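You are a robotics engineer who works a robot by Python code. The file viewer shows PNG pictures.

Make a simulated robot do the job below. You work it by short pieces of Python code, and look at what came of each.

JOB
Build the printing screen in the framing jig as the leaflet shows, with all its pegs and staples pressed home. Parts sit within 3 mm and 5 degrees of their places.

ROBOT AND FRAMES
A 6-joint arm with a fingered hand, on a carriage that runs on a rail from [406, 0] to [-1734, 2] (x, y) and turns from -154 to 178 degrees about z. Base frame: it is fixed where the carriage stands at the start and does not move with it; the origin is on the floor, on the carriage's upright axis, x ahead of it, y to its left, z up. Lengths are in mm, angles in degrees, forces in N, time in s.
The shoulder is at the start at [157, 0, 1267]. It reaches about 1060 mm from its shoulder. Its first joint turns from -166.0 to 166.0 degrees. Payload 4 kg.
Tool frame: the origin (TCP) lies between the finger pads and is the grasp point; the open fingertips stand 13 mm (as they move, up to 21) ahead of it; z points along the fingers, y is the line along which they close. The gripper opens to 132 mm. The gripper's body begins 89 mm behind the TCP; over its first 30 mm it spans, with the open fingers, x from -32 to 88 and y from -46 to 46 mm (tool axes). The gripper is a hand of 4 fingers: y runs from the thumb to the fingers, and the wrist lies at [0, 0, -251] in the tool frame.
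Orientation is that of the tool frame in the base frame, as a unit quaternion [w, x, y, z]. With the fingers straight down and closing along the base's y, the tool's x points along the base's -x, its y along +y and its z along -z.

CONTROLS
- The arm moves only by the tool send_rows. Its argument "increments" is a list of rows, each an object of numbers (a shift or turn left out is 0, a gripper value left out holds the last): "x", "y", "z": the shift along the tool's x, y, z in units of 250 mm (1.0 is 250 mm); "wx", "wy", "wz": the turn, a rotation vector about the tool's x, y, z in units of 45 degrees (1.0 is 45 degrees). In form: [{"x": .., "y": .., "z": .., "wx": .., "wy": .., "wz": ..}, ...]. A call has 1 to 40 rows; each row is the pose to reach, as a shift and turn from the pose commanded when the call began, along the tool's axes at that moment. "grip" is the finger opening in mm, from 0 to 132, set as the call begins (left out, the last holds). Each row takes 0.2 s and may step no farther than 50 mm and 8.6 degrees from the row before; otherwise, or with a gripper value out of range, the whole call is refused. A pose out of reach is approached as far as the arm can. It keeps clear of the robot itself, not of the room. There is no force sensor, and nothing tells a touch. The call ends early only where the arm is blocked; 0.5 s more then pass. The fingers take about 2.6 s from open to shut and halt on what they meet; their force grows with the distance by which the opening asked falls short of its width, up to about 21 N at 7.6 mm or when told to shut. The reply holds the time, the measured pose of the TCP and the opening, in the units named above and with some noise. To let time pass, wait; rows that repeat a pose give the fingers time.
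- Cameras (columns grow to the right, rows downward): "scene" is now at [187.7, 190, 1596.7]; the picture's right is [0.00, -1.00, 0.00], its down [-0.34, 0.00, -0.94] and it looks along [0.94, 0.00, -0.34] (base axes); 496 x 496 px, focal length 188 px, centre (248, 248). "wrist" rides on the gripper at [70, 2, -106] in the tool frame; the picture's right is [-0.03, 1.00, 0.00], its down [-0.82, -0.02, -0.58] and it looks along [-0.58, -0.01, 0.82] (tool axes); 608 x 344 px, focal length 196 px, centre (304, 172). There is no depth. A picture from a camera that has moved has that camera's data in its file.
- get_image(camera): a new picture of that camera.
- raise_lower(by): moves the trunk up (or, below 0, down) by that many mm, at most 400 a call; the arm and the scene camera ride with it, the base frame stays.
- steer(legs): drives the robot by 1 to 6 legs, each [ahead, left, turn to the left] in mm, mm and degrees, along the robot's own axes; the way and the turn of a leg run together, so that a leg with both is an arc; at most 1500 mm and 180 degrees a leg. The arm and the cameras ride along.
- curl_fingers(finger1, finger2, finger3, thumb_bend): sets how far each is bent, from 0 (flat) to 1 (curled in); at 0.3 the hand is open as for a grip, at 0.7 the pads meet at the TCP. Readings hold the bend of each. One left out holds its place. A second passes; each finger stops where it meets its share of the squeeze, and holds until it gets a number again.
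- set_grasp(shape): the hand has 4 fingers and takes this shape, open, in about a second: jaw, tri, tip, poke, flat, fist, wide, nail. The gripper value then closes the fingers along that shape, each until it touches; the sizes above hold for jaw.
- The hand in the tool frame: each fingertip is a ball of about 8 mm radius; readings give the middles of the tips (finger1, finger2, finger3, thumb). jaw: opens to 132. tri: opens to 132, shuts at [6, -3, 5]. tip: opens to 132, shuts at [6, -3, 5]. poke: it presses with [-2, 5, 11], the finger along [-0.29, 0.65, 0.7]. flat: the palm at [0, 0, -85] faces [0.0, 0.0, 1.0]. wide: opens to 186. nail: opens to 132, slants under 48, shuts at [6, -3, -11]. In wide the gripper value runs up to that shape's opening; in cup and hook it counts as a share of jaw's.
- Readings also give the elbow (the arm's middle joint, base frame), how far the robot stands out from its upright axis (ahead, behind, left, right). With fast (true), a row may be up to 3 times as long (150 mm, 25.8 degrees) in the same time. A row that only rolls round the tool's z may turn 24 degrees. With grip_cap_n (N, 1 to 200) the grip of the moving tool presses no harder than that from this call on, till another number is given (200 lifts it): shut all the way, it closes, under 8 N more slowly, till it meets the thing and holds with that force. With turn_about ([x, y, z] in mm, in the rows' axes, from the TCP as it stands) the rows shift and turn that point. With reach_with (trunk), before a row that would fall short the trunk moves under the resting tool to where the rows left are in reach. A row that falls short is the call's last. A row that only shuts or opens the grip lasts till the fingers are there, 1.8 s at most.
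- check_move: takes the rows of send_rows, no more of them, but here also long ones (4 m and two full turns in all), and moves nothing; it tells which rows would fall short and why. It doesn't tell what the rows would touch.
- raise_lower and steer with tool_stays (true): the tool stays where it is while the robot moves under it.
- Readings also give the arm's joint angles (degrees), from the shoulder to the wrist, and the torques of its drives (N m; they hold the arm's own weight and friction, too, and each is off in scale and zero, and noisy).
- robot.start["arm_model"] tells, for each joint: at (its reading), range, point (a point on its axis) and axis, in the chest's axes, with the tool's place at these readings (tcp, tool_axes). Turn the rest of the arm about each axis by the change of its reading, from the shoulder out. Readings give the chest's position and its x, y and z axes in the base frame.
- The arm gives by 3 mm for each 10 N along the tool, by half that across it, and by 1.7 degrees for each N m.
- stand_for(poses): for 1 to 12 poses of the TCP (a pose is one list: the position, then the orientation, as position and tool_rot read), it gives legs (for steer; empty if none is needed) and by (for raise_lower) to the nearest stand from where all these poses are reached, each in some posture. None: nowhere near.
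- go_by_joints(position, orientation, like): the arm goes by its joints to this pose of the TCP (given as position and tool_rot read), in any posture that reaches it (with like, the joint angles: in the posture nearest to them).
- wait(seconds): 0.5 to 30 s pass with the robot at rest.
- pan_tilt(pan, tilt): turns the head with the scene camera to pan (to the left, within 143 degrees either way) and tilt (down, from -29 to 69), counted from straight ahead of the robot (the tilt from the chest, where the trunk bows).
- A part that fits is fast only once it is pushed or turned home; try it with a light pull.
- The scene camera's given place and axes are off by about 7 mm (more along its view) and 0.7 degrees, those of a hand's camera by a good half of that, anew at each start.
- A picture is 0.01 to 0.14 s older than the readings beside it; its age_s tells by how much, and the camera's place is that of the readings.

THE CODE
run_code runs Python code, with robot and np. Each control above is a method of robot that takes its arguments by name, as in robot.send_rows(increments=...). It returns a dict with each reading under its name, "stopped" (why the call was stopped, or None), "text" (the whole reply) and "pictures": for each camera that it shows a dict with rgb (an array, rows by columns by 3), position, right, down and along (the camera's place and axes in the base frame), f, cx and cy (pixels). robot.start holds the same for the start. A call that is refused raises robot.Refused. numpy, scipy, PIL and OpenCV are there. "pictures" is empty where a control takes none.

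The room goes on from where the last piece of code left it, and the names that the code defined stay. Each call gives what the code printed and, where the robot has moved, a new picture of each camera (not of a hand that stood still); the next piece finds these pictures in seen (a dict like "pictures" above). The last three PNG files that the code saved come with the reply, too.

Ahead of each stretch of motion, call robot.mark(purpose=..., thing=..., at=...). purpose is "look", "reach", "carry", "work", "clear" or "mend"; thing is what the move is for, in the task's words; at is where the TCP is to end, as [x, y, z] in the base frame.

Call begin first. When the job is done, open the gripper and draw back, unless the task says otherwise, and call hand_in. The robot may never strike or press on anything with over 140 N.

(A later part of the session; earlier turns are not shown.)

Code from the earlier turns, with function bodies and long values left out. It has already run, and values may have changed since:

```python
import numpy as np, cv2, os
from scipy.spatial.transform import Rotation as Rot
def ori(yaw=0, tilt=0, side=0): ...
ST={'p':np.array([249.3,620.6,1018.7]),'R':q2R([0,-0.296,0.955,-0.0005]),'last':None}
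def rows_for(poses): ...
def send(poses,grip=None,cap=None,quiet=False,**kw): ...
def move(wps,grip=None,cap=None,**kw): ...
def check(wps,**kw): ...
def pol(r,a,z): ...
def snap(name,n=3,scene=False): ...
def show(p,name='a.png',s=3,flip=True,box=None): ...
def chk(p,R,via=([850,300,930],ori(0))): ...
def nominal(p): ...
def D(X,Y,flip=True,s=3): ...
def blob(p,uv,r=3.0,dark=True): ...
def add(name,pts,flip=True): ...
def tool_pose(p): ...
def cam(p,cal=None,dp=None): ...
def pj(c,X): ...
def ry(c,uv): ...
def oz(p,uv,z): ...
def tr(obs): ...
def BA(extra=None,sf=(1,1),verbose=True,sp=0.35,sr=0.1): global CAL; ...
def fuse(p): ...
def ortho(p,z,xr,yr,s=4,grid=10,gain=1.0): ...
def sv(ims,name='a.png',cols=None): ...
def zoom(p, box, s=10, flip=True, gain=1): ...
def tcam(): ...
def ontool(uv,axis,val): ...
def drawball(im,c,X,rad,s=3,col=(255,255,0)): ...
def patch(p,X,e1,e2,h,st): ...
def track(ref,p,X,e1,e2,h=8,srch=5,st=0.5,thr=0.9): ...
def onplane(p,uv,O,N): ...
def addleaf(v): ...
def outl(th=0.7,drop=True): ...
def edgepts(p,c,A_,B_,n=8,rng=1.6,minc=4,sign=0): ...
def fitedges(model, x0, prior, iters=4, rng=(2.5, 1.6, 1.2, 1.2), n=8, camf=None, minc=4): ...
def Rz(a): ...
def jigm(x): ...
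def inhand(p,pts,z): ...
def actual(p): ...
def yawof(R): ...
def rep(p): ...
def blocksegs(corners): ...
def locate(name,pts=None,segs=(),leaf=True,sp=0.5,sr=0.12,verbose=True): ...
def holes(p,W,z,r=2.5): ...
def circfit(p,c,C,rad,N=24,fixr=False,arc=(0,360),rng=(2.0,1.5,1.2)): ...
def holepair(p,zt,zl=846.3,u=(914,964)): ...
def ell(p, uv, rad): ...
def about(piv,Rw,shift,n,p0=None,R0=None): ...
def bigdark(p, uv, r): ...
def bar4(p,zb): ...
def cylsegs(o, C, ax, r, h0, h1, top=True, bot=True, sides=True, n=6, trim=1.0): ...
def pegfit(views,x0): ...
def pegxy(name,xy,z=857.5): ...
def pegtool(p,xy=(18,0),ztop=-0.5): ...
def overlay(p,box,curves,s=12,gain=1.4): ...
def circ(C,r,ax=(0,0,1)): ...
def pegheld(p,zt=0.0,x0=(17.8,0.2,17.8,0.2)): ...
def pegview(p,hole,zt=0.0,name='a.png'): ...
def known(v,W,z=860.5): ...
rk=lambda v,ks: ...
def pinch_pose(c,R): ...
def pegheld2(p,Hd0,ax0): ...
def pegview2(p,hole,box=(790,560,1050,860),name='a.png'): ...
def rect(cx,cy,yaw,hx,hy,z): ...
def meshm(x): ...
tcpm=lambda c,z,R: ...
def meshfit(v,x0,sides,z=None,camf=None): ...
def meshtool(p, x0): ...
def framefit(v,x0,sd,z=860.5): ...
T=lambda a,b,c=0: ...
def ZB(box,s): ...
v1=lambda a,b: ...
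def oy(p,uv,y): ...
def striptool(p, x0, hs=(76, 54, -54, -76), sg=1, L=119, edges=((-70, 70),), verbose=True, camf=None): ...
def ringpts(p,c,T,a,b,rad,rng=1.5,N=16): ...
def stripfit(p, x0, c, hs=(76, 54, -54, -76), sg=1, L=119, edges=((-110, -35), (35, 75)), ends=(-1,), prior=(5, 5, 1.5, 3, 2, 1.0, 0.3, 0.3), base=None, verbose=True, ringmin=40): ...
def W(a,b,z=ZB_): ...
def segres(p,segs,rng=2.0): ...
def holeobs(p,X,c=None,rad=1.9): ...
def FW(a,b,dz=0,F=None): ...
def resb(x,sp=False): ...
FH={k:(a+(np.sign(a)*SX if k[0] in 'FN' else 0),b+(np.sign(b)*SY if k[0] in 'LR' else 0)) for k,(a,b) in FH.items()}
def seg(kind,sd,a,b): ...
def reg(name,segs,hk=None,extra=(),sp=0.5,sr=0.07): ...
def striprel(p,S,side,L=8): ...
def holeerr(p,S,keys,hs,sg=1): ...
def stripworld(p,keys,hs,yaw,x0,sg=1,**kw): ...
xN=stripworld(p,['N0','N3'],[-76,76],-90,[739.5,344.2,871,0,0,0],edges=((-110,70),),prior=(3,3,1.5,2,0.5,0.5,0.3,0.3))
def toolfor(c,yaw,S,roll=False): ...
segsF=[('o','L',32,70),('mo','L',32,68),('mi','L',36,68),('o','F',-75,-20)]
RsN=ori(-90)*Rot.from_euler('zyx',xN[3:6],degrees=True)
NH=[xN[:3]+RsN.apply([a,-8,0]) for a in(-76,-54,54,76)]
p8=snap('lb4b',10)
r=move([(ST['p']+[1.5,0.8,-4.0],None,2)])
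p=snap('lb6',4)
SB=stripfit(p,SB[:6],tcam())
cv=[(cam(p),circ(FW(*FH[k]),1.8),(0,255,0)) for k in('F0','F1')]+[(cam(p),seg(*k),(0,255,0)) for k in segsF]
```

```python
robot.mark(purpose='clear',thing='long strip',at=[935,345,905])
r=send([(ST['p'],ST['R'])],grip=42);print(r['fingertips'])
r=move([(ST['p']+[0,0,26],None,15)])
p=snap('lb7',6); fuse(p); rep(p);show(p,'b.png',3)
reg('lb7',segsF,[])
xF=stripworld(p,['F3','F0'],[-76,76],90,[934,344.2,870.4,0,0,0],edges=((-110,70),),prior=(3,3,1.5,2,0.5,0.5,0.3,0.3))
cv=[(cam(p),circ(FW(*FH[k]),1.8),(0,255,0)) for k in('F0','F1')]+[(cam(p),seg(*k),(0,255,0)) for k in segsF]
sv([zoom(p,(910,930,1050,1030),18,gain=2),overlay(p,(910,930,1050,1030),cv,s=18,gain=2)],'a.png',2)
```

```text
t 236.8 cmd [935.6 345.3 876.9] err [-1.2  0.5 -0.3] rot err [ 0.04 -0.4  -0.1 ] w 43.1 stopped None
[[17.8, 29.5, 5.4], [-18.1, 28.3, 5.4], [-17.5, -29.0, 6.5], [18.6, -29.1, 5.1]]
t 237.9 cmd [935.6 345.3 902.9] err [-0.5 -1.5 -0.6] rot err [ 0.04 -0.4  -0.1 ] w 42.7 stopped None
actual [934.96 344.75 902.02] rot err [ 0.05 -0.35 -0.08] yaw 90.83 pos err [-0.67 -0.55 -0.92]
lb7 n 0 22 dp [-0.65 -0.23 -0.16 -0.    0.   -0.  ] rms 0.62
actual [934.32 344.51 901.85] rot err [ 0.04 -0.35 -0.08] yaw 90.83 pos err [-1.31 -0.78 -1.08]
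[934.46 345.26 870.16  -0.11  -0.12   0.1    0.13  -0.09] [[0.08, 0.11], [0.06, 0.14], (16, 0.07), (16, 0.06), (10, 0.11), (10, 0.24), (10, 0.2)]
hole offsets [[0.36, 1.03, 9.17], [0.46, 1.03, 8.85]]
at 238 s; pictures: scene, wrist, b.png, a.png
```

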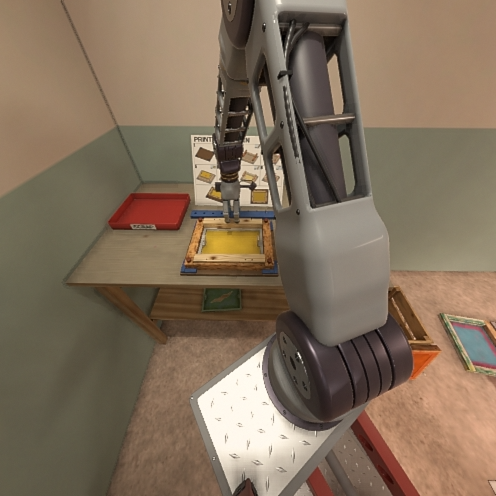

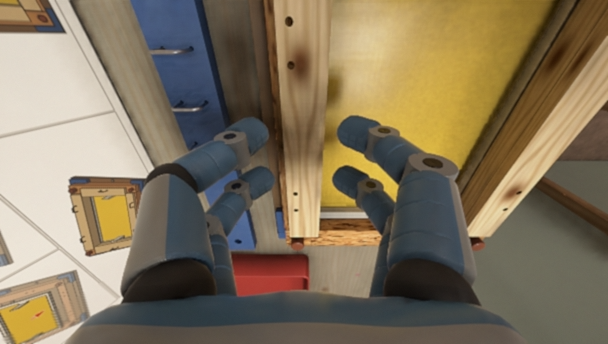

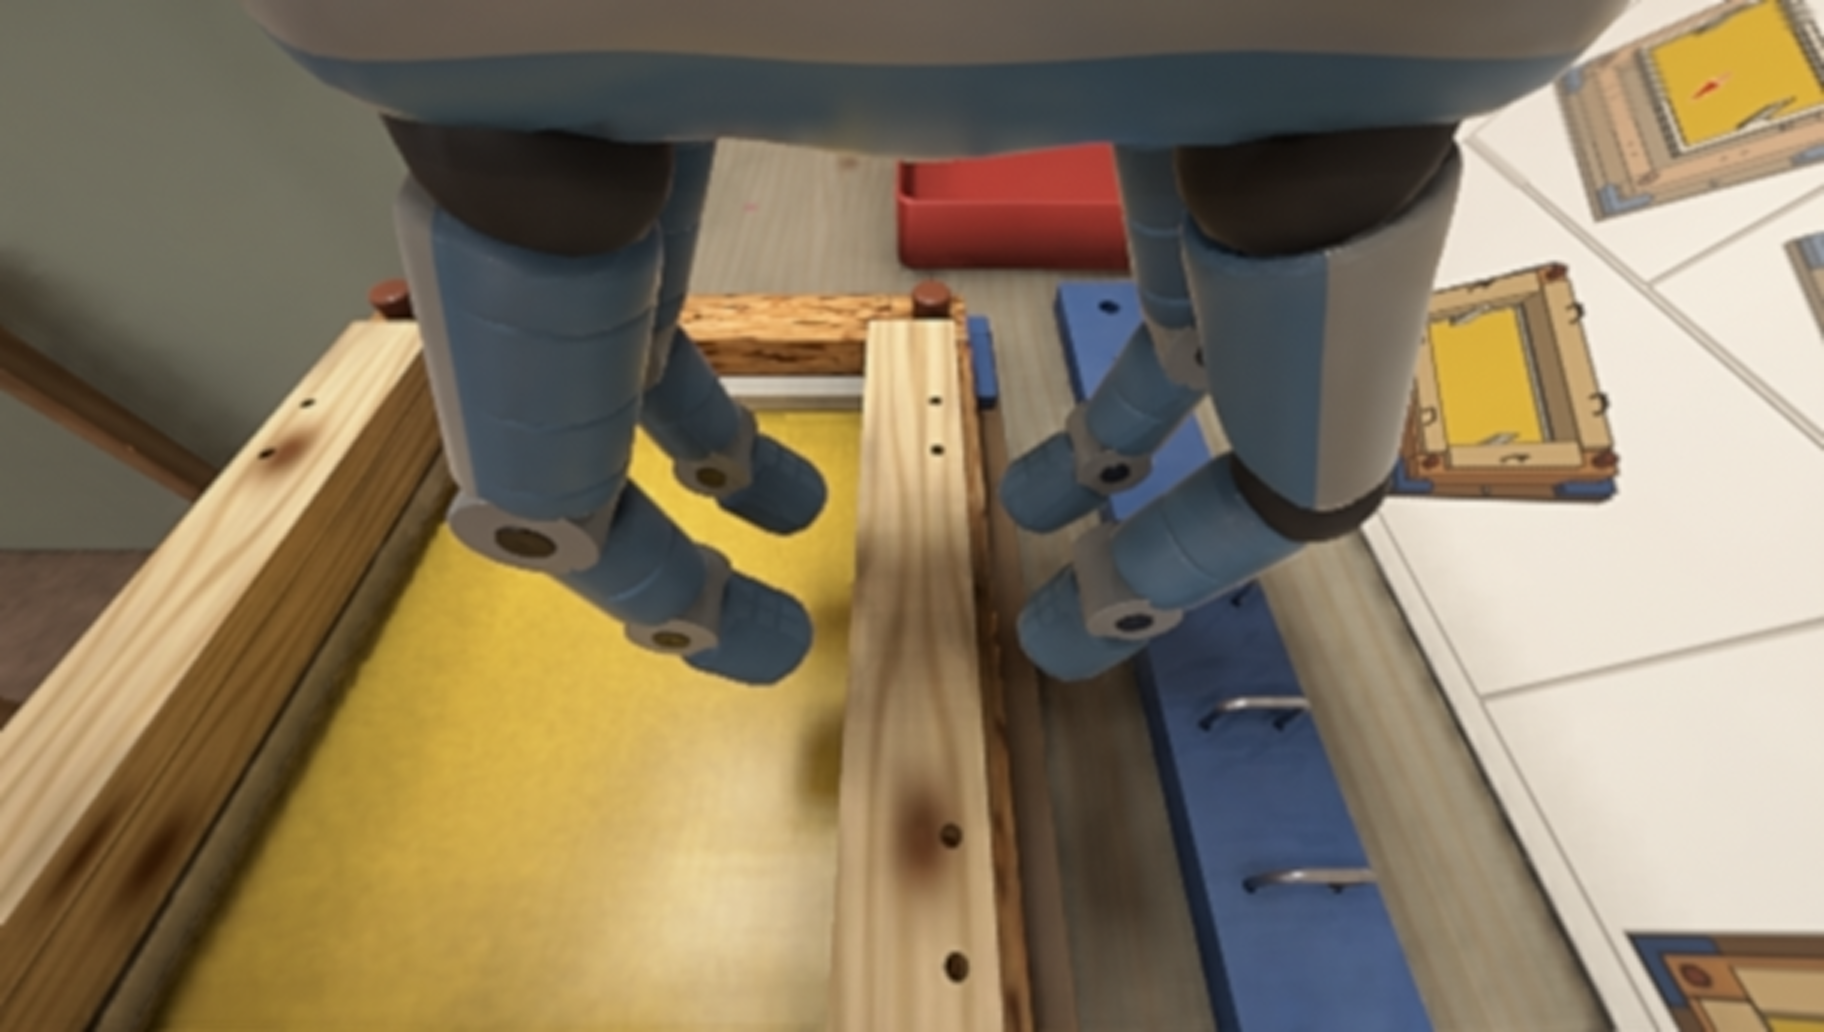

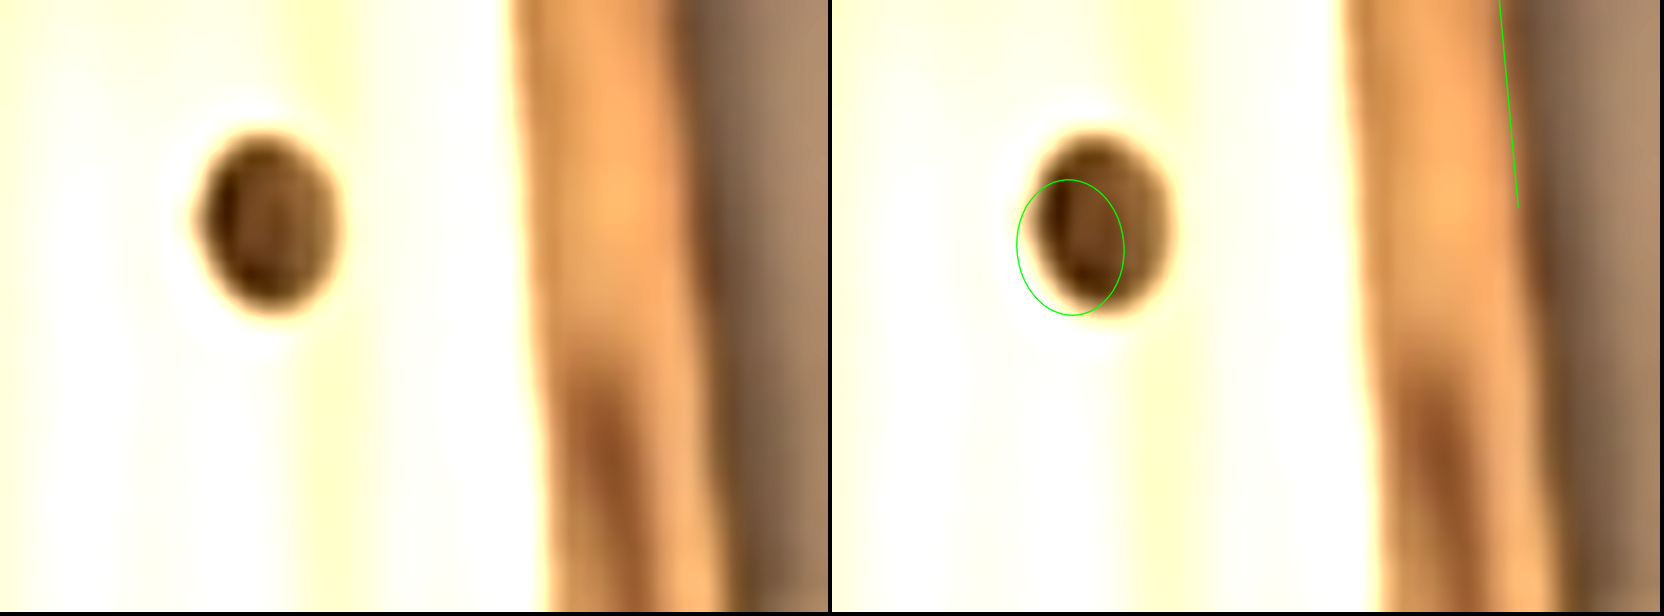

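```python
robot.mark(purpose='reach',thing='short strip',at=[735.3,-98.3,852])
wp=[((925,320,925),ori(84)),((750,-70,915),ori(4)),((735.3,-98.0,882),ori(0),25)]
check(wp);r=move(wp)
p=snap('sa0',3); fuse(p); rep(p); show(p,'a.png',3)
SK=dict(hs=(11,-11),L=80,ends=(-1,1))
xs=stripfit(p,[781.3,-98.3,851,0,0,0],cam(p),base=ori(0),edges=((-75,75),),**SK)
```

```text
every row is in reach
fingertips at the last pose, as now bent (base frame): [[716.0, -68.0, 876.0], [752.0, -69.0, 876.0], [752.0, -127.0, 875.0], [715.0, -127.0, 876.0]]
t 241.5 cmd [735.3 -98.  882. ] err [-2.4 -0.2 -1.7] rot err [ 0.11 -0.11  0.  ] w 42.7 stopped None
actual [733.85 -98.38 880.91] rot err [ 0.07 -0.11  0.03] yaw 0.03 pos err [-1.45 -0.38 -1.09]
[ 782.06 -101.27  850.11    0.87    0.27   -0.18    0.31    0.  ] [[-0.1, 0.18], [0.15, -0.01], (10, 0.11), (9, 0.1), (10, 0.01), (10, 0.11)]
at 242 s; pictures: scene, wrist, a.png
```

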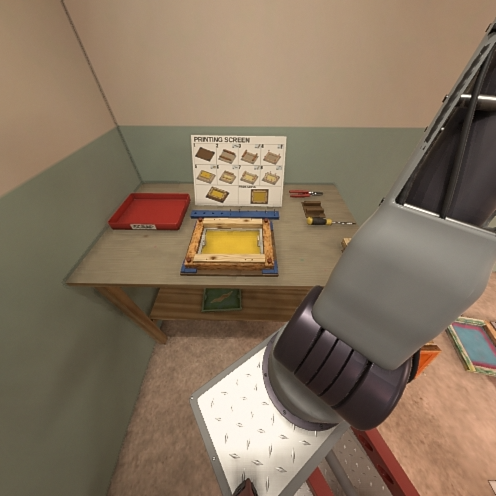

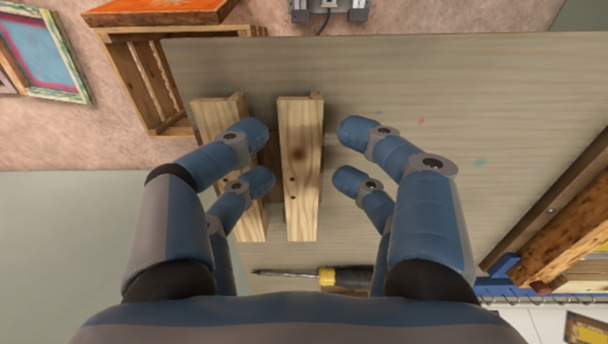

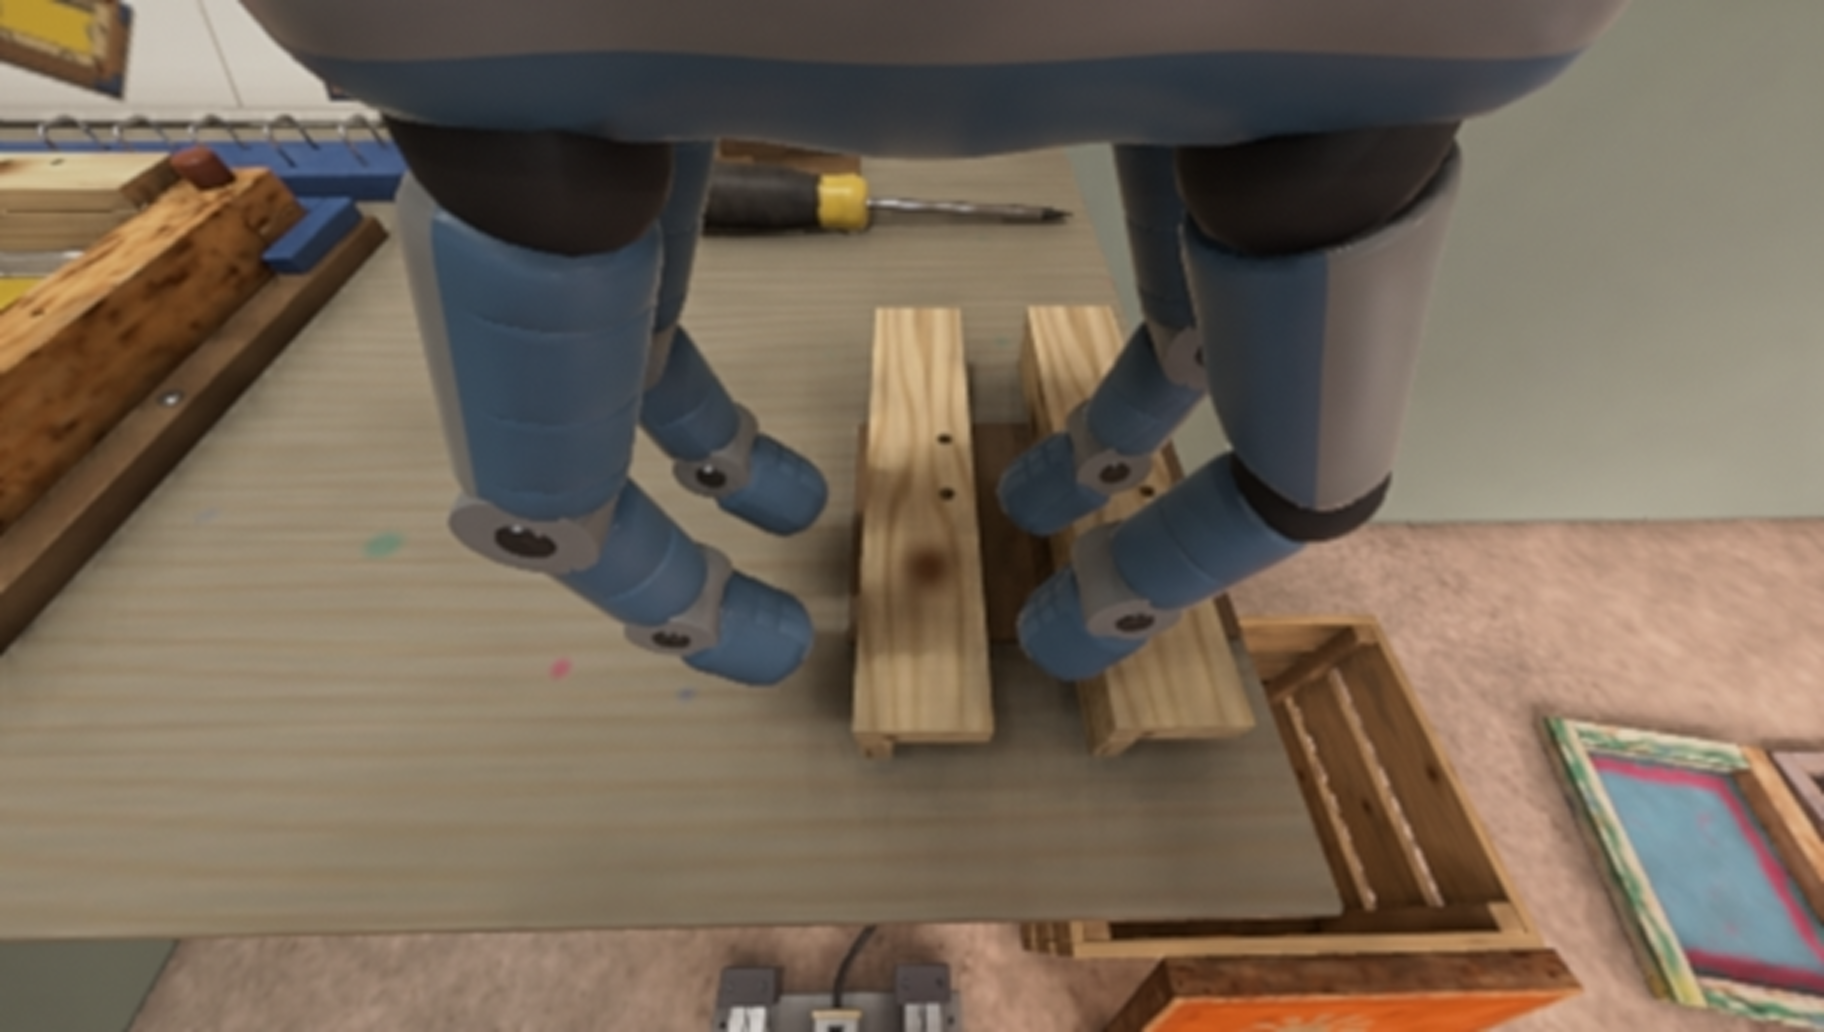

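```python
xs=stripfit(p,xs[:6],cam(p),base=ori(0),edges=((-75,75),),**SK)
xs=stripfit(p,[782,-101.3,851,0,0,0],cam(p),base=ori(0),edges=((-75,75),),prior=(5,5,1.5,3,0.1,0.1,0.3,0.3),**SK)
sv([np.rot90(ortho(p,851,(690,875),(-185,-70),8,10),-1).copy()],'a.png')
```

```text
[ 782.13 -101.28  849.99    0.87    0.23   -0.22    0.33    0.  ] [[-0.1, 0.15], [0.15, -0.04], (10, 0.1), (9, 0.1), (10, 0.0), (10, 0.1)]
[ 782.38 -101.29  849.56    0.85    0.03   -0.      0.38    0.  ] [[-0.08, 0.08], [0.17, -0.1], (10, 0.09), (9, 0.19), (10, 0.0), (10, 0.1)]
at 242 s; pictures: a.png
```

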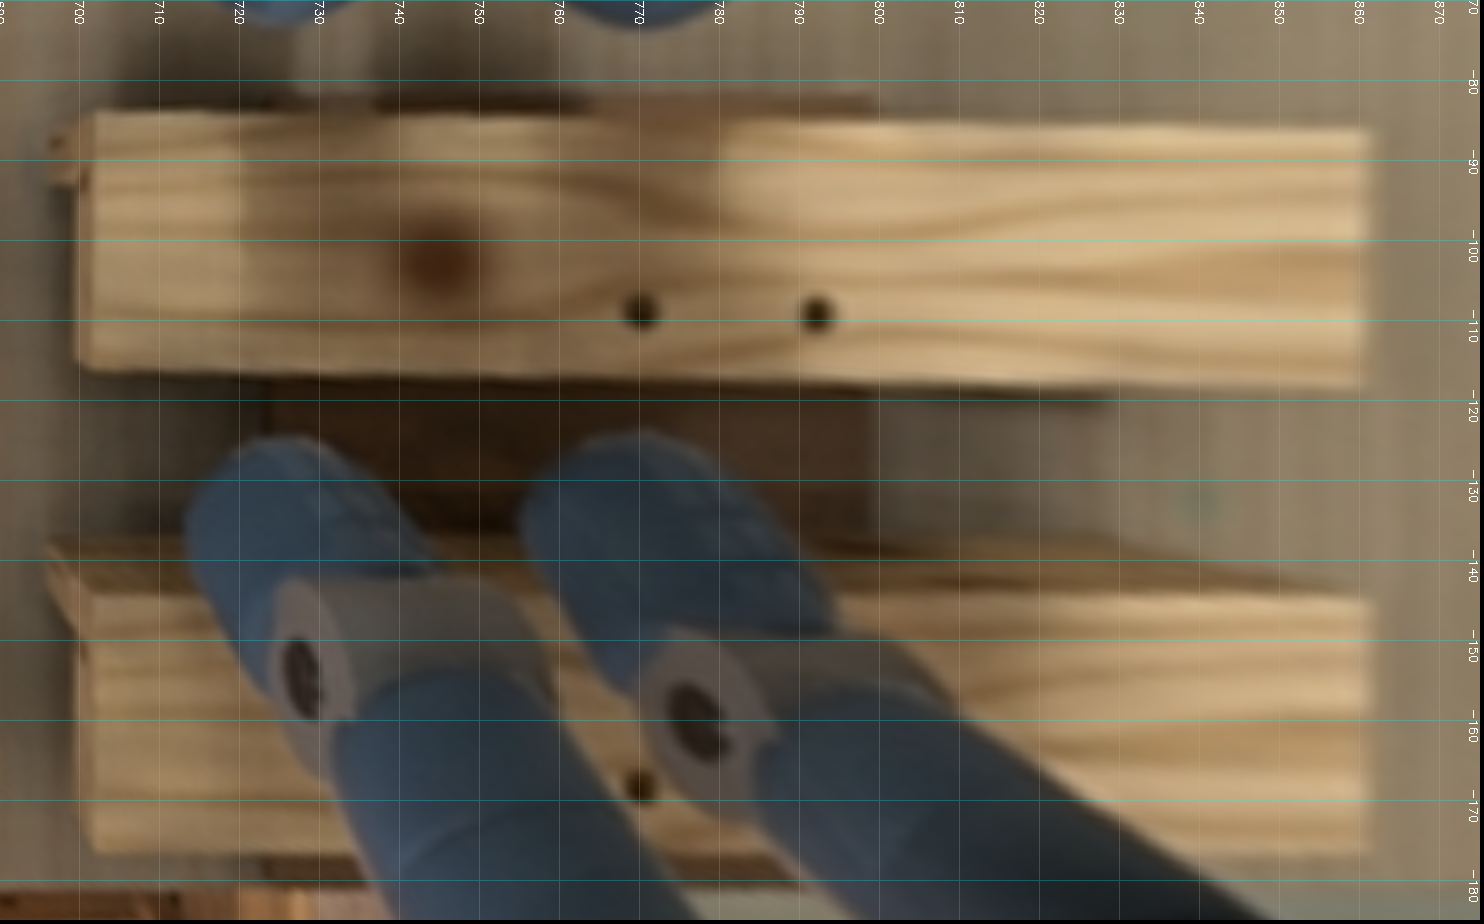

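```python
r=move([((737.2,-99.0,866),ori(-0.85),12),((737.2,-99.0,851.3),None,10)])
p=snap('sa1',2); fuse(p); rep(p);x=stripfit(p,[-46,-1.3,0.2,0,0,0],tcam(),edges=((-75,75),),**SK)
assert -1.5<x[2]<1.6 and abs(x[1])<3
r=send([(ST['p'],ST['R'])],grip=0,cap=20);print(r['fingertips'])
p=snap('sa2',2); fuse(p)
ED=((-75,5),(70,78))
S1=stripfit(p,[x[0],0,x[2]-0.7,0,0,0],tcam(),edges=ED,**SK);S1=stripfit(p,S1[:6],tcam(),edges=ED,**SK);show(p,'a.png',3)
```

```text
t 242.8 cmd [737.2 -99.  851.3] err [-1.7 -1.3 -0.5] rot err [-0.12 -0.11  0.16] w 42.7 stopped None
actual [ 736.19 -100.    850.47] rot err [-0.02 -0.11  0.16] yaw -0.68 pos err [-1.01 -1.   -0.83]
[-46.09  -0.32   0.57   0.1   -0.12  -0.45   0.27   0.  ] [[-0.02, 0.02], [0.15, 0.13], (10, 0.05), (10, 0.1), (10, 0.05), (10, 0.05)]
t 244.2 cmd [737.2 -99.  851.3] err [-1.7 -1.3 -0.6] rot err [-0.12 -0.11  0.16] w 27.1 stopped None
[[18.0, 22.1, 5.1], [-18.5, 22.0, 4.7], [-18.0, -20.6, 5.1], [19.1, -20.1, 4.7]]
[-46.04   0.73  -0.08  -0.44   0.46  -0.17   0.26   0.  ] [[-0.09, 0.08], [0.15, 0.0], (10, 0.08), (10, 0.1), (10, 0.1), (10, 0.05), (10, 0.11), (10, 0.1)]
[-46.03   0.72  -0.1   -0.44   0.46  -0.22   0.25   0.  ] [[-0.1, 0.07], [0.15, -0.0], (10, 0.09), (10, 0.11), (10, 0.1), (10, 0.1), (10, 0.1), (10, 0.11)]
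at 244 s; pictures: scene, wrist, a.png
```

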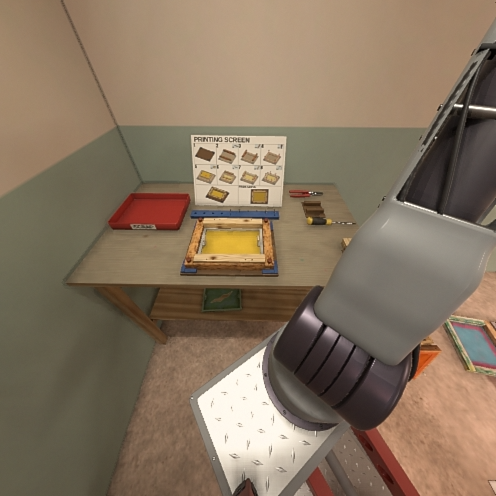

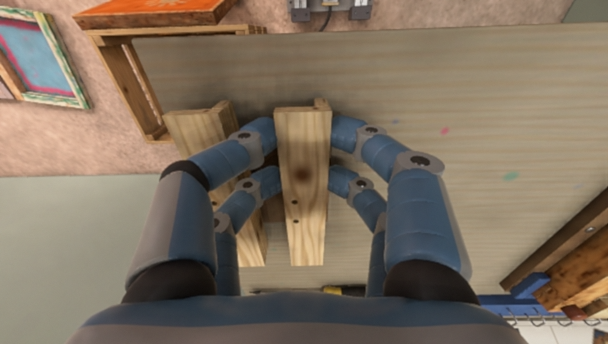

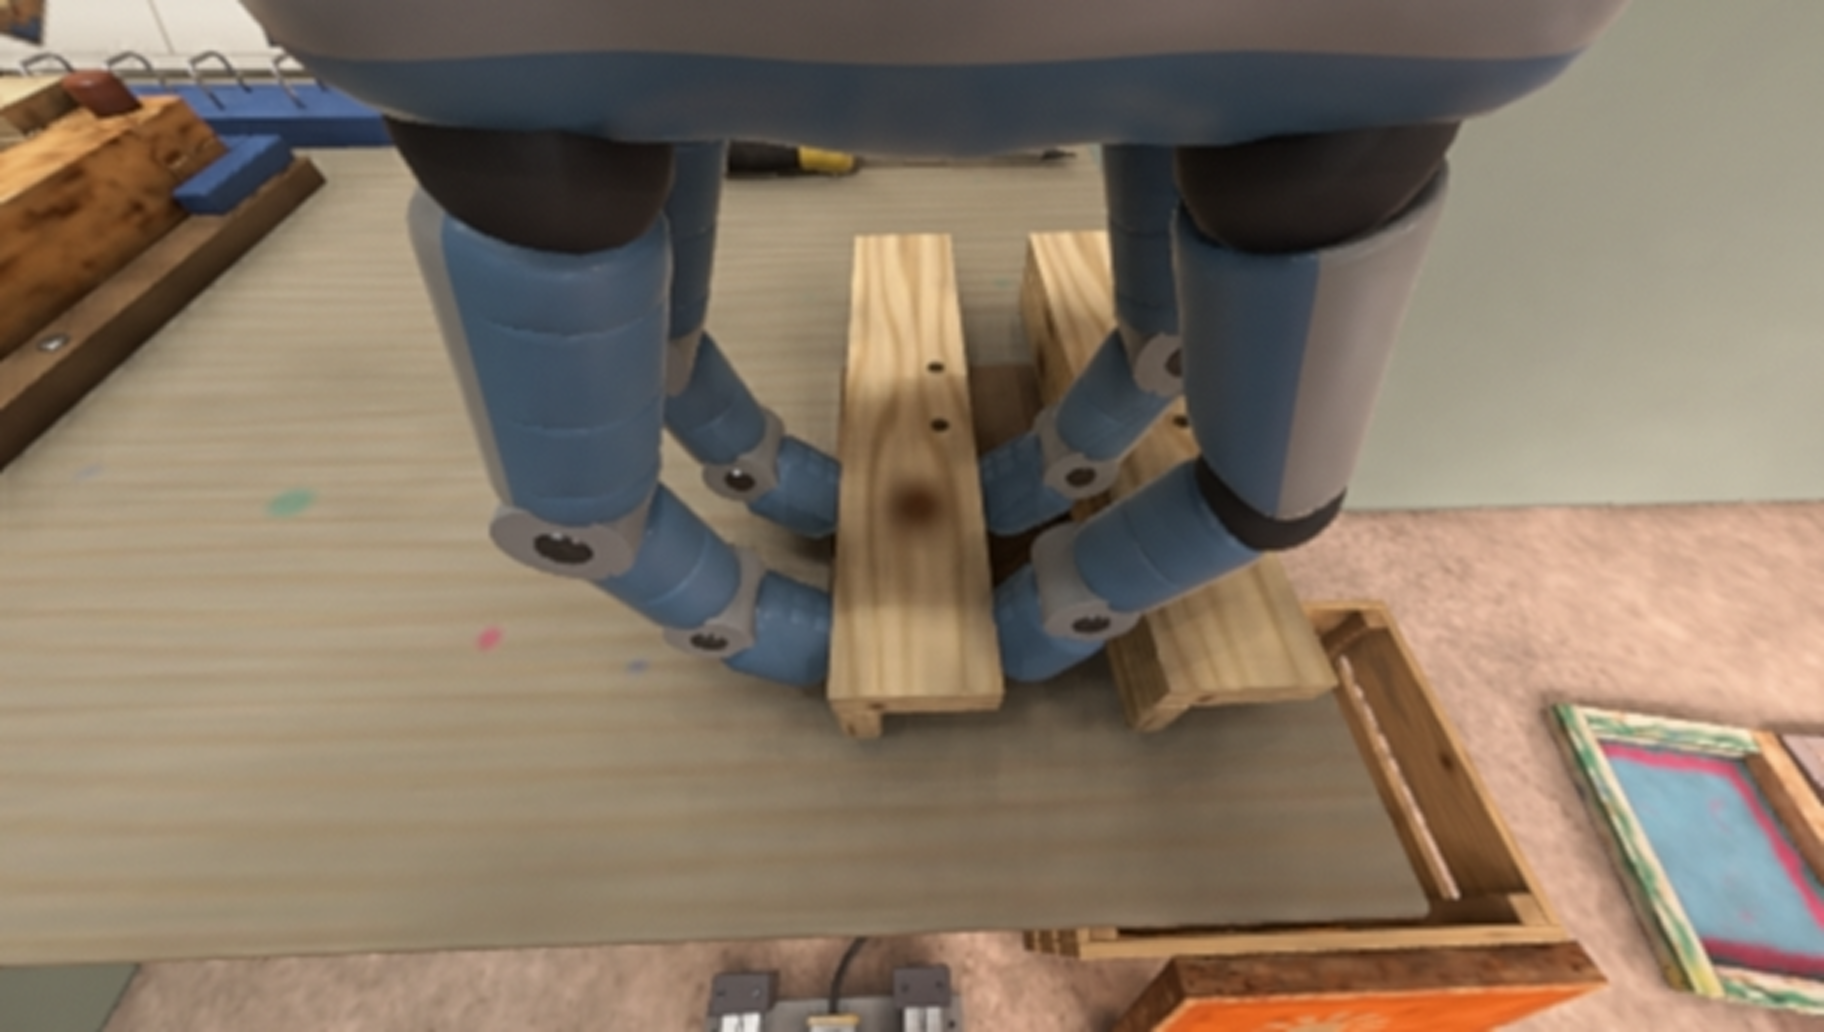

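```python
robot.mark(purpose='carry',thing='short strip',at=[791.3,217,876])
tp,Rp=toolfor([837.4,218.4,905],0.07,S1);print(tp,yawof(Rp))
r=move([((737.2,-99,892),None,10),((745,-70,925),None,25),((tp[0],tp[1]-8,925),Rp,35),(tp+[0.5,0.5,0.5],None,10)]);print(r['fingertips'])
p=snap('sa3',4); fuse(p); rep(p); show(p,'a.png',3)
S1=stripfit(p,S1[:6],tcam(),edges=ED,**SK);S1=stripfit(p,S1[:6],tcam(),edges=ED,**SK);holeerr(p,S1,['R1','R0'],[-11,11])
```

```text
[791.37020989 217.97586277 904.52989183] -0.37325483892652683
t 248.3 cmd [791.9 218.5 905. ] err [-0.7  0.9 -0.6] rot err [ 0.    0.   -0.31] w 26.6 stopped None
[[18.0, 22.1, 5.1], [-18.5, 22.0, 4.7], [-18.0, -20.6, 5.1], [19.1, -20.1, 4.7]]
actual [791.59 218.89 904.83] rot err [ 0.06  0.04 -0.31] yaw -0.68 pos err [-0.28  0.42 -0.2 ]
[-46.29   0.61  -0.    -0.37   0.39  -0.2    0.31   0.  ] [[-0.15, 0.07], [0.08, -0.03], (10, 0.19), (10, 0.15), (10, 0.09), (10, 0.02), (10, 0.05), (10, 0.11)]
[-46.32   0.61   0.02  -0.37   0.39  -0.18   0.32   0.  ] [[-0.15, 0.07], [0.08, -0.03], (10, 0.2), (10, 0.15), (10, 0.08), (10, 0.02), (10, 0.05), (10, 0.11)]
hole offsets [[1.06, 1.32, 43.96], [1.06, 1.47, 43.94]]
at 248 s; pictures: scene, wrist, a.png
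```

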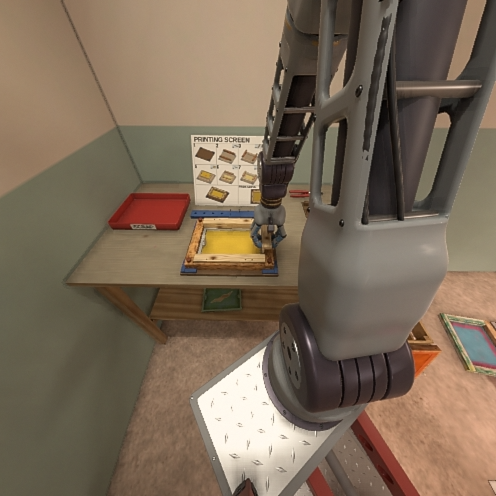

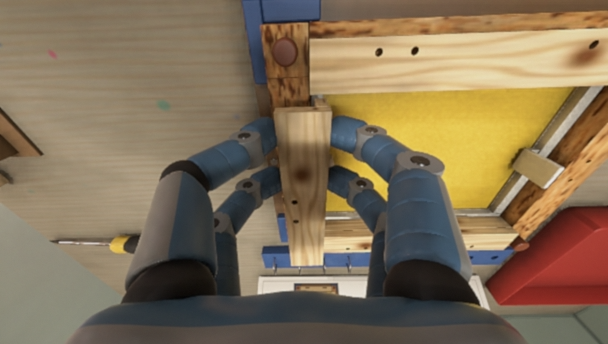

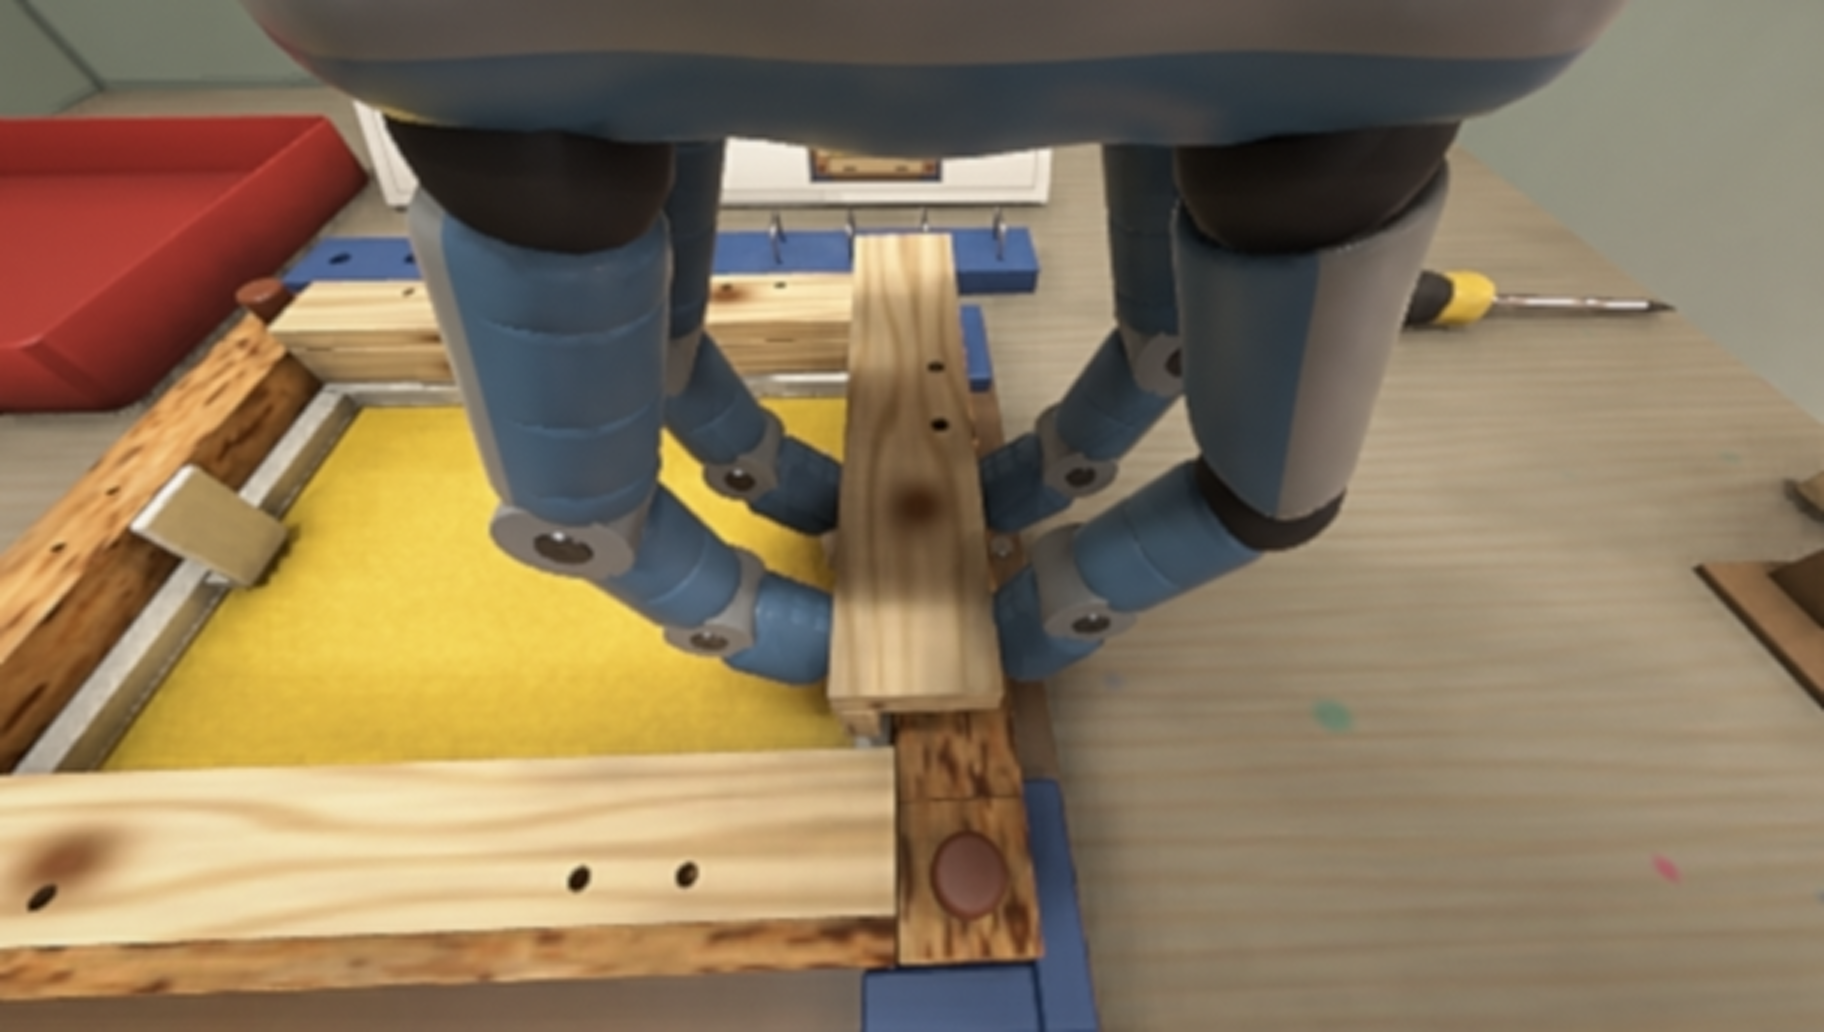

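```python
def edgeat(p,A_,B_,rng=2.0,n=10):
    A_=np.array(A_,float);B_=np.array(B_,float);ax=0 if abs(A_[0]-B_[0])<abs(A_[1]-B_[1]) else 1
    e=edgepts(p,cam(p),A_,B_,n,rng);return np.round([oz(p,m,A_[2])[ax] for f,m,nn in e],1)
segsR=[('o','N',-145,20),('o','R',-115,-75),('mi','L',20,70),('mo','L',20,70),('mi','F',-95,-70)]
segres(p,segsR)
reg('sa3',segsR,['L0','L1']);segres(p,segsR)
print('near strip inner',edgeat(p,(756.3,228,870.3),(756.3,400,870.3)))
print('near strip outer',edgeat(p,(724.3,228,870.3),(724.3,400,870.3)))
print('near strip end',edgeat(p,(726,225,870.3),(754,225,870.3)))
print('far strip inner',edgeat(p,(918.4,245,870.3),(918.4,280,870.3)),edgeat(p,(918.4,410,870.3),(918.4,460,870.3)))
print('far strip outer',edgeat(p,(950.4,245,870.3),(950.4,280,870.3)))
print('bar inner',edgeat(p,(758,224.5,861.2),(768,224.5,861.2),n=4))
print(holes(p,[(732.3,267.5),(732.3,289.5),(732.3,397.5)],870.3),FW(*FH['N0']))
holeerr(p,S1,['R1','R0'],[-11,11])
t,R=actual(p);Rs=R*Rot.from_euler('zyx',S1[3:6],degrees=True);c=t+R.apply(S1[:3])
for a in(80,-80):print('leg bottom corner',(c+Rs.apply([a,8,28])).round(1),(c+Rs.apply([a,16,28])).round(1))
```

```text
('o', 'N', -145, 20) 7 [0.5 0.5 0.4 0.5 0.2 0.3 0.4]
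('o', 'R', -115, -75) 7 [-0.1 -0.2 -0.2  0.9 -0.3 -0.3 -0.1]
('mi', 'L', 20, 70) 8 [1.3 1.3 1.2 1.4 1.4 1.5 1.5 1.1]
('mo', 'L', 20, 70) 8 [1.9 1.9 1.9 2.  2.2 2.1 2.3 2.3]
('mi', 'F', -95, -70) 8 [0.8 0.9 0.9 1.1 1.1 1.3 1.3 1.5]
sa3 n 1 28 dp [-0.63 -0.05 -0.44 -0.05  0.05 -0.09] rms 0.73
actual [790.95 218.84 904.39] rot err [ 0.01  0.09 -0.39] yaw -0.77 pos err [-0.92  0.36 -0.64]
('o', 'N', -145, 20) 7 [ 0.3 -0.1 -0.1 -0.  -0.2 -0.2 -0.1]
('o', 'R', -115, -75) 7 [-0.1 -0.1 -0.1  1.1 -0.3 -0.3  0.7]
('mi', 'L', 20, 70) 8 [ 0.1  0.2  0.   0.2  0.1  0.2  0.3 -0.2]
('mo', 'L', 20, 70) 8 [0.6 0.7 0.8 0.8 0.8 0.9 0.9 1.1]
('mi', 'F', -95, -70) 0 []
near strip inner [756.7 756.6 756.7 756.8 756.6 756.6 756.4 756.4 756.8 756.6]
near strip outer [724.6 724.5 724.5 724.5 724.4 724.4 724.5 724.5 724.5 724.6]
near strip end [224.5 224.4 224.3 224.3 224.3 224.4 224.3 224.3 224.3 224.3]
far strip inner [917.4 917.4 917.4 917.6 917.8 918.  918.4 918.4 918.4 918.4] [917.1 917.1 917.1 917.3 917.3 917.5 917.5 917.6 917.6 917.5]
far strip outer [950.4 950.6 950.8 950.8 950.8 950.8 950.4 950.6 950.4 950. ]
bar inner [224.8 225.5 225.3 225.3]
[[732.57241516 267.48233592 870.3       ]
 [732.53290341 289.3825765  870.3       ]
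 [732.5535787  397.06874792 870.3       ]] [731.29909046 267.9717697  861.16091649]
hole offsets [[0.42, 1.18, 43.47], [0.42, 1.36, 43.48]]
leg bottom corner [757.3 227.5 876.7] [757.4 235.5 876.7]
leg bottom corner [917.3 226.4 876.7] [917.4 234.4 876.7]
at 248 s; pictures: none, as the robot has not moved
```

```python
def nudge(d,dyaw=0,piv=None):
    piv=ST['p'] if piv is None else np.array(piv,float);Rw=Rz(dyaw);return piv+Rw.apply(ST['p']-piv)+np.array(d,float),Rw*ST['R']
t1,R1=nudge([0.1,-0.5,-4],0.4,c)
r=move([(t1,R1,3),(t1+[0,0,-18],None,3.5)]);print(r['fingertips'])
p=snap('sa4',4); fuse(p); rep(p); show(p,'a.png',3)
S1b=stripfit(p,S1[:6],tcam(),edges=ED,**SK)
segsR=[('o','N',-145,0),('o','R',-115,-75),('mi','L',20,70)]
reg('sa4',segsR,['L0','L1']);holeerr(p,S1b,['R1','R0'],[-11,11])
print('near strip inner',edgeat(p,(756.5,240,870.3),(756.5,400,870.3)))
```

```text
t 250.3 cmd [792.  217.7 883. ] err [-0.7 -0.4 -0.1] rot err [ 0.    0.12 -0.26] w 26.6 stopped None
[[18.0, 22.1, 5.1], [-18.5, 22.0, 4.7], [-18.0, -20.6, 5.1], [19.1, -20.1, 4.7]]
actual [791.95 217.44 882.13] rot err [ 0.06  0.1  -0.24] yaw -0.21 pos err [-0.02 -0.21 -0.9 ]
[-46.32   0.66  -0.02  -0.42   0.32  -0.47   0.31   0.  ] [[-0.12, 0.11], [0.15, 0.02], (10, 0.1), (10, 0.2), (10, 0.1), (10, 0.01), (10, 0.11), (10, 0.1)]
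sa4 n 0 17 dp [-0.57  0.26 -0.53 -0.03  0.01 -0.05] rms 0.63
actual [791.38 217.7  881.61] rot err [ 0.03  0.11 -0.29] yaw -0.26 pos err [-0.6   0.04 -1.42]
hole offsets [[0.92, 0.61, 20.69], [0.92, 0.58, 20.68]]
near strip inner [756.4 756.4 756.6 756.3 756.5 756.4 756.2 756.4 756.4 756.6]
at 250 s; pictures: scene, wrist, a.png
```

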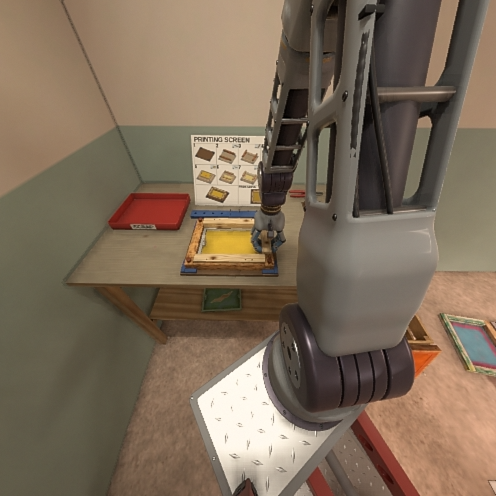

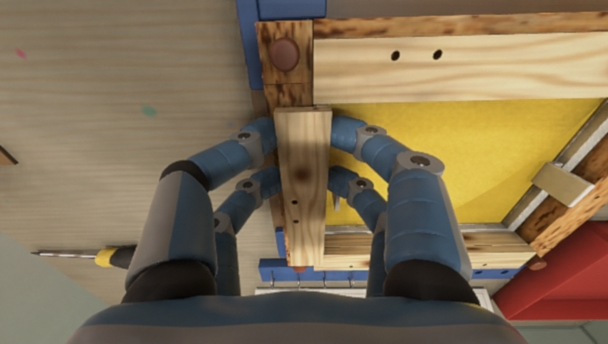

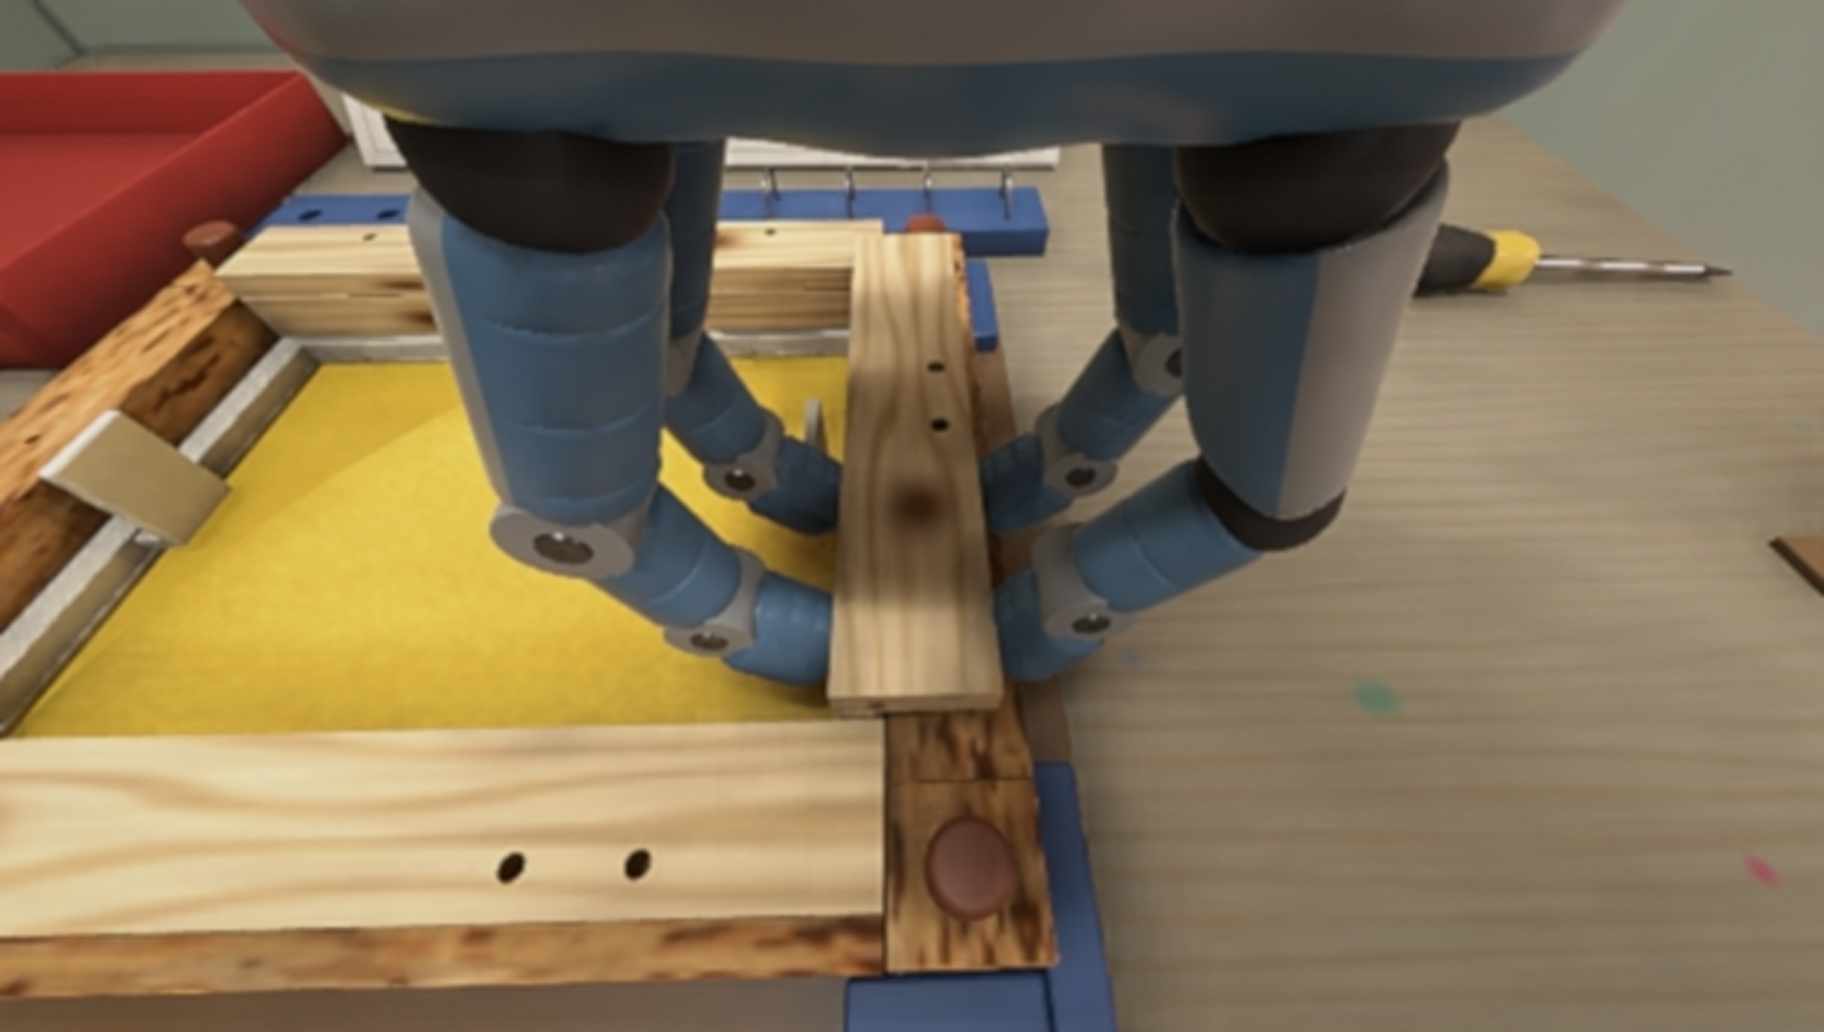

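```python
r=move([(ST['p']+[-0.8,-0.6,-5.6],None,2.5)])
p=snap('sa5',3); fuse(p)
S1b=stripfit(p,S1[:6],tcam(),edges=ED,**SK);reg('sa5',segsR,['L0','L1']);E=holeerr(p,S1b,['R1','R0'],[-11,11])
assert abs(E[:,:2]).max()<0.9 and E[:,2].max()<16.5
robot.mark(purpose='clear',thing='short strip',at=[791,217,905])
r=send([(ST['p'],ST['R'])],grip=42);print(r['fingertips'])
r=move([(ST['p']+[0,0,27],None,15)])
p=snap('sa6',4); fuse(p); show(p,'a.png',3)
reg('sa6',segsR,['L0','L1'])
xR=stripworld(p,['R1','R0'],[-11,11],0,[837,217.6,870.3,0,0,0],edges=((-75,75),),prior=(3,3,1.5,2,0.5,0.5,0.3,0.3),hs_=None) if False else None
def sworld(p,keys,yaw,x0,**kw):
    x=np.array(x0,float)
    for i in range(2): x=stripfit(p,x[:6]*[1,1,1,1,0,0],cam(p),base=ori(yaw),edges=((-75,75),),prior=(3,3,1.5,2,0.3,0.3,0.3,0.3),verbose=i==1,**SK)
    Rs=ori(yaw)*Rot.from_euler('zyx',x[3:6],degrees=True)
    print('hole offsets',np.array([x[:3]+Rs.apply([a,-8,0])-FW(*FH[k]) for k,a in zip(keys,(-11,11))]).round(2).tolist());return x
xR=sworld(p,['R1','R0'],0,[837,217.6,870.3,0,0,0])
```

```text
t 251.3 cmd [791.2 217.1 877.4] err [-0.9  0.4 -0.7] rot err [ 0.    0.12 -0.26] w 26.6 stopped None
[-46.28   0.72  -0.05  -0.45   0.31   0.07   0.28   0.  ] [[-0.07, 0.17], [0.25, 0.08], (9, 0.2), (10, 0.1), (10, 0.11), (10, 0.01), (10, 0.21), (10, 0.1)]
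sa5 n 0 17 dp [-0.4   0.29 -0.18 -0.01  0.   -0.07] rms 0.62
actual [790.71 217.74 875.99] rot err [ 0.05  0.07 -0.26] yaw -0.24 pos err [-0.46  0.68 -1.44]
hole offsets [[0.22, 0.74, 15.21], [0.22, 0.69, 15.18]]
t 252.6 cmd [791.2 217.1 877.4] err [-1.   0.4 -0.5] rot err [ 0.12  0.12 -0.26] w 41.4 stopped None
[[17.8, 28.9, 6.5], [-17.7, 29.4, 5.4], [-17.4, -29.0, 5.0], [18.6, -28.7, 4.5]]
t 253.8 cmd [791.2 217.1 904.4] err [-1.3 -2.   0.2] rot err [ 0.12  0.12 -0.26] w 41.4 stopped None
sa6 n 1 14 dp [ 0.11 -0.51 -0.15 -0.02  0.02 -0.01] rms 0.66
actual [790.17 215.39 904.03] rot err [ 0.11  0.09 -0.22] yaw -0.2 pos err [-1.   -1.66 -0.4 ]
[836.76 216.43 869.68  -0.45   0.03   0.06   0.19   0.  ] [[-0.1, 0.03], [0.16, -0.03], (10, 0.01), (10, 0.2), (10, 0.1), (10, 0.17)]
hole offsets [[0.03, -1.05, 8.52], [0.03, -1.2, 8.53]]
at 254 s; pictures: scene, wrist, a.png
```

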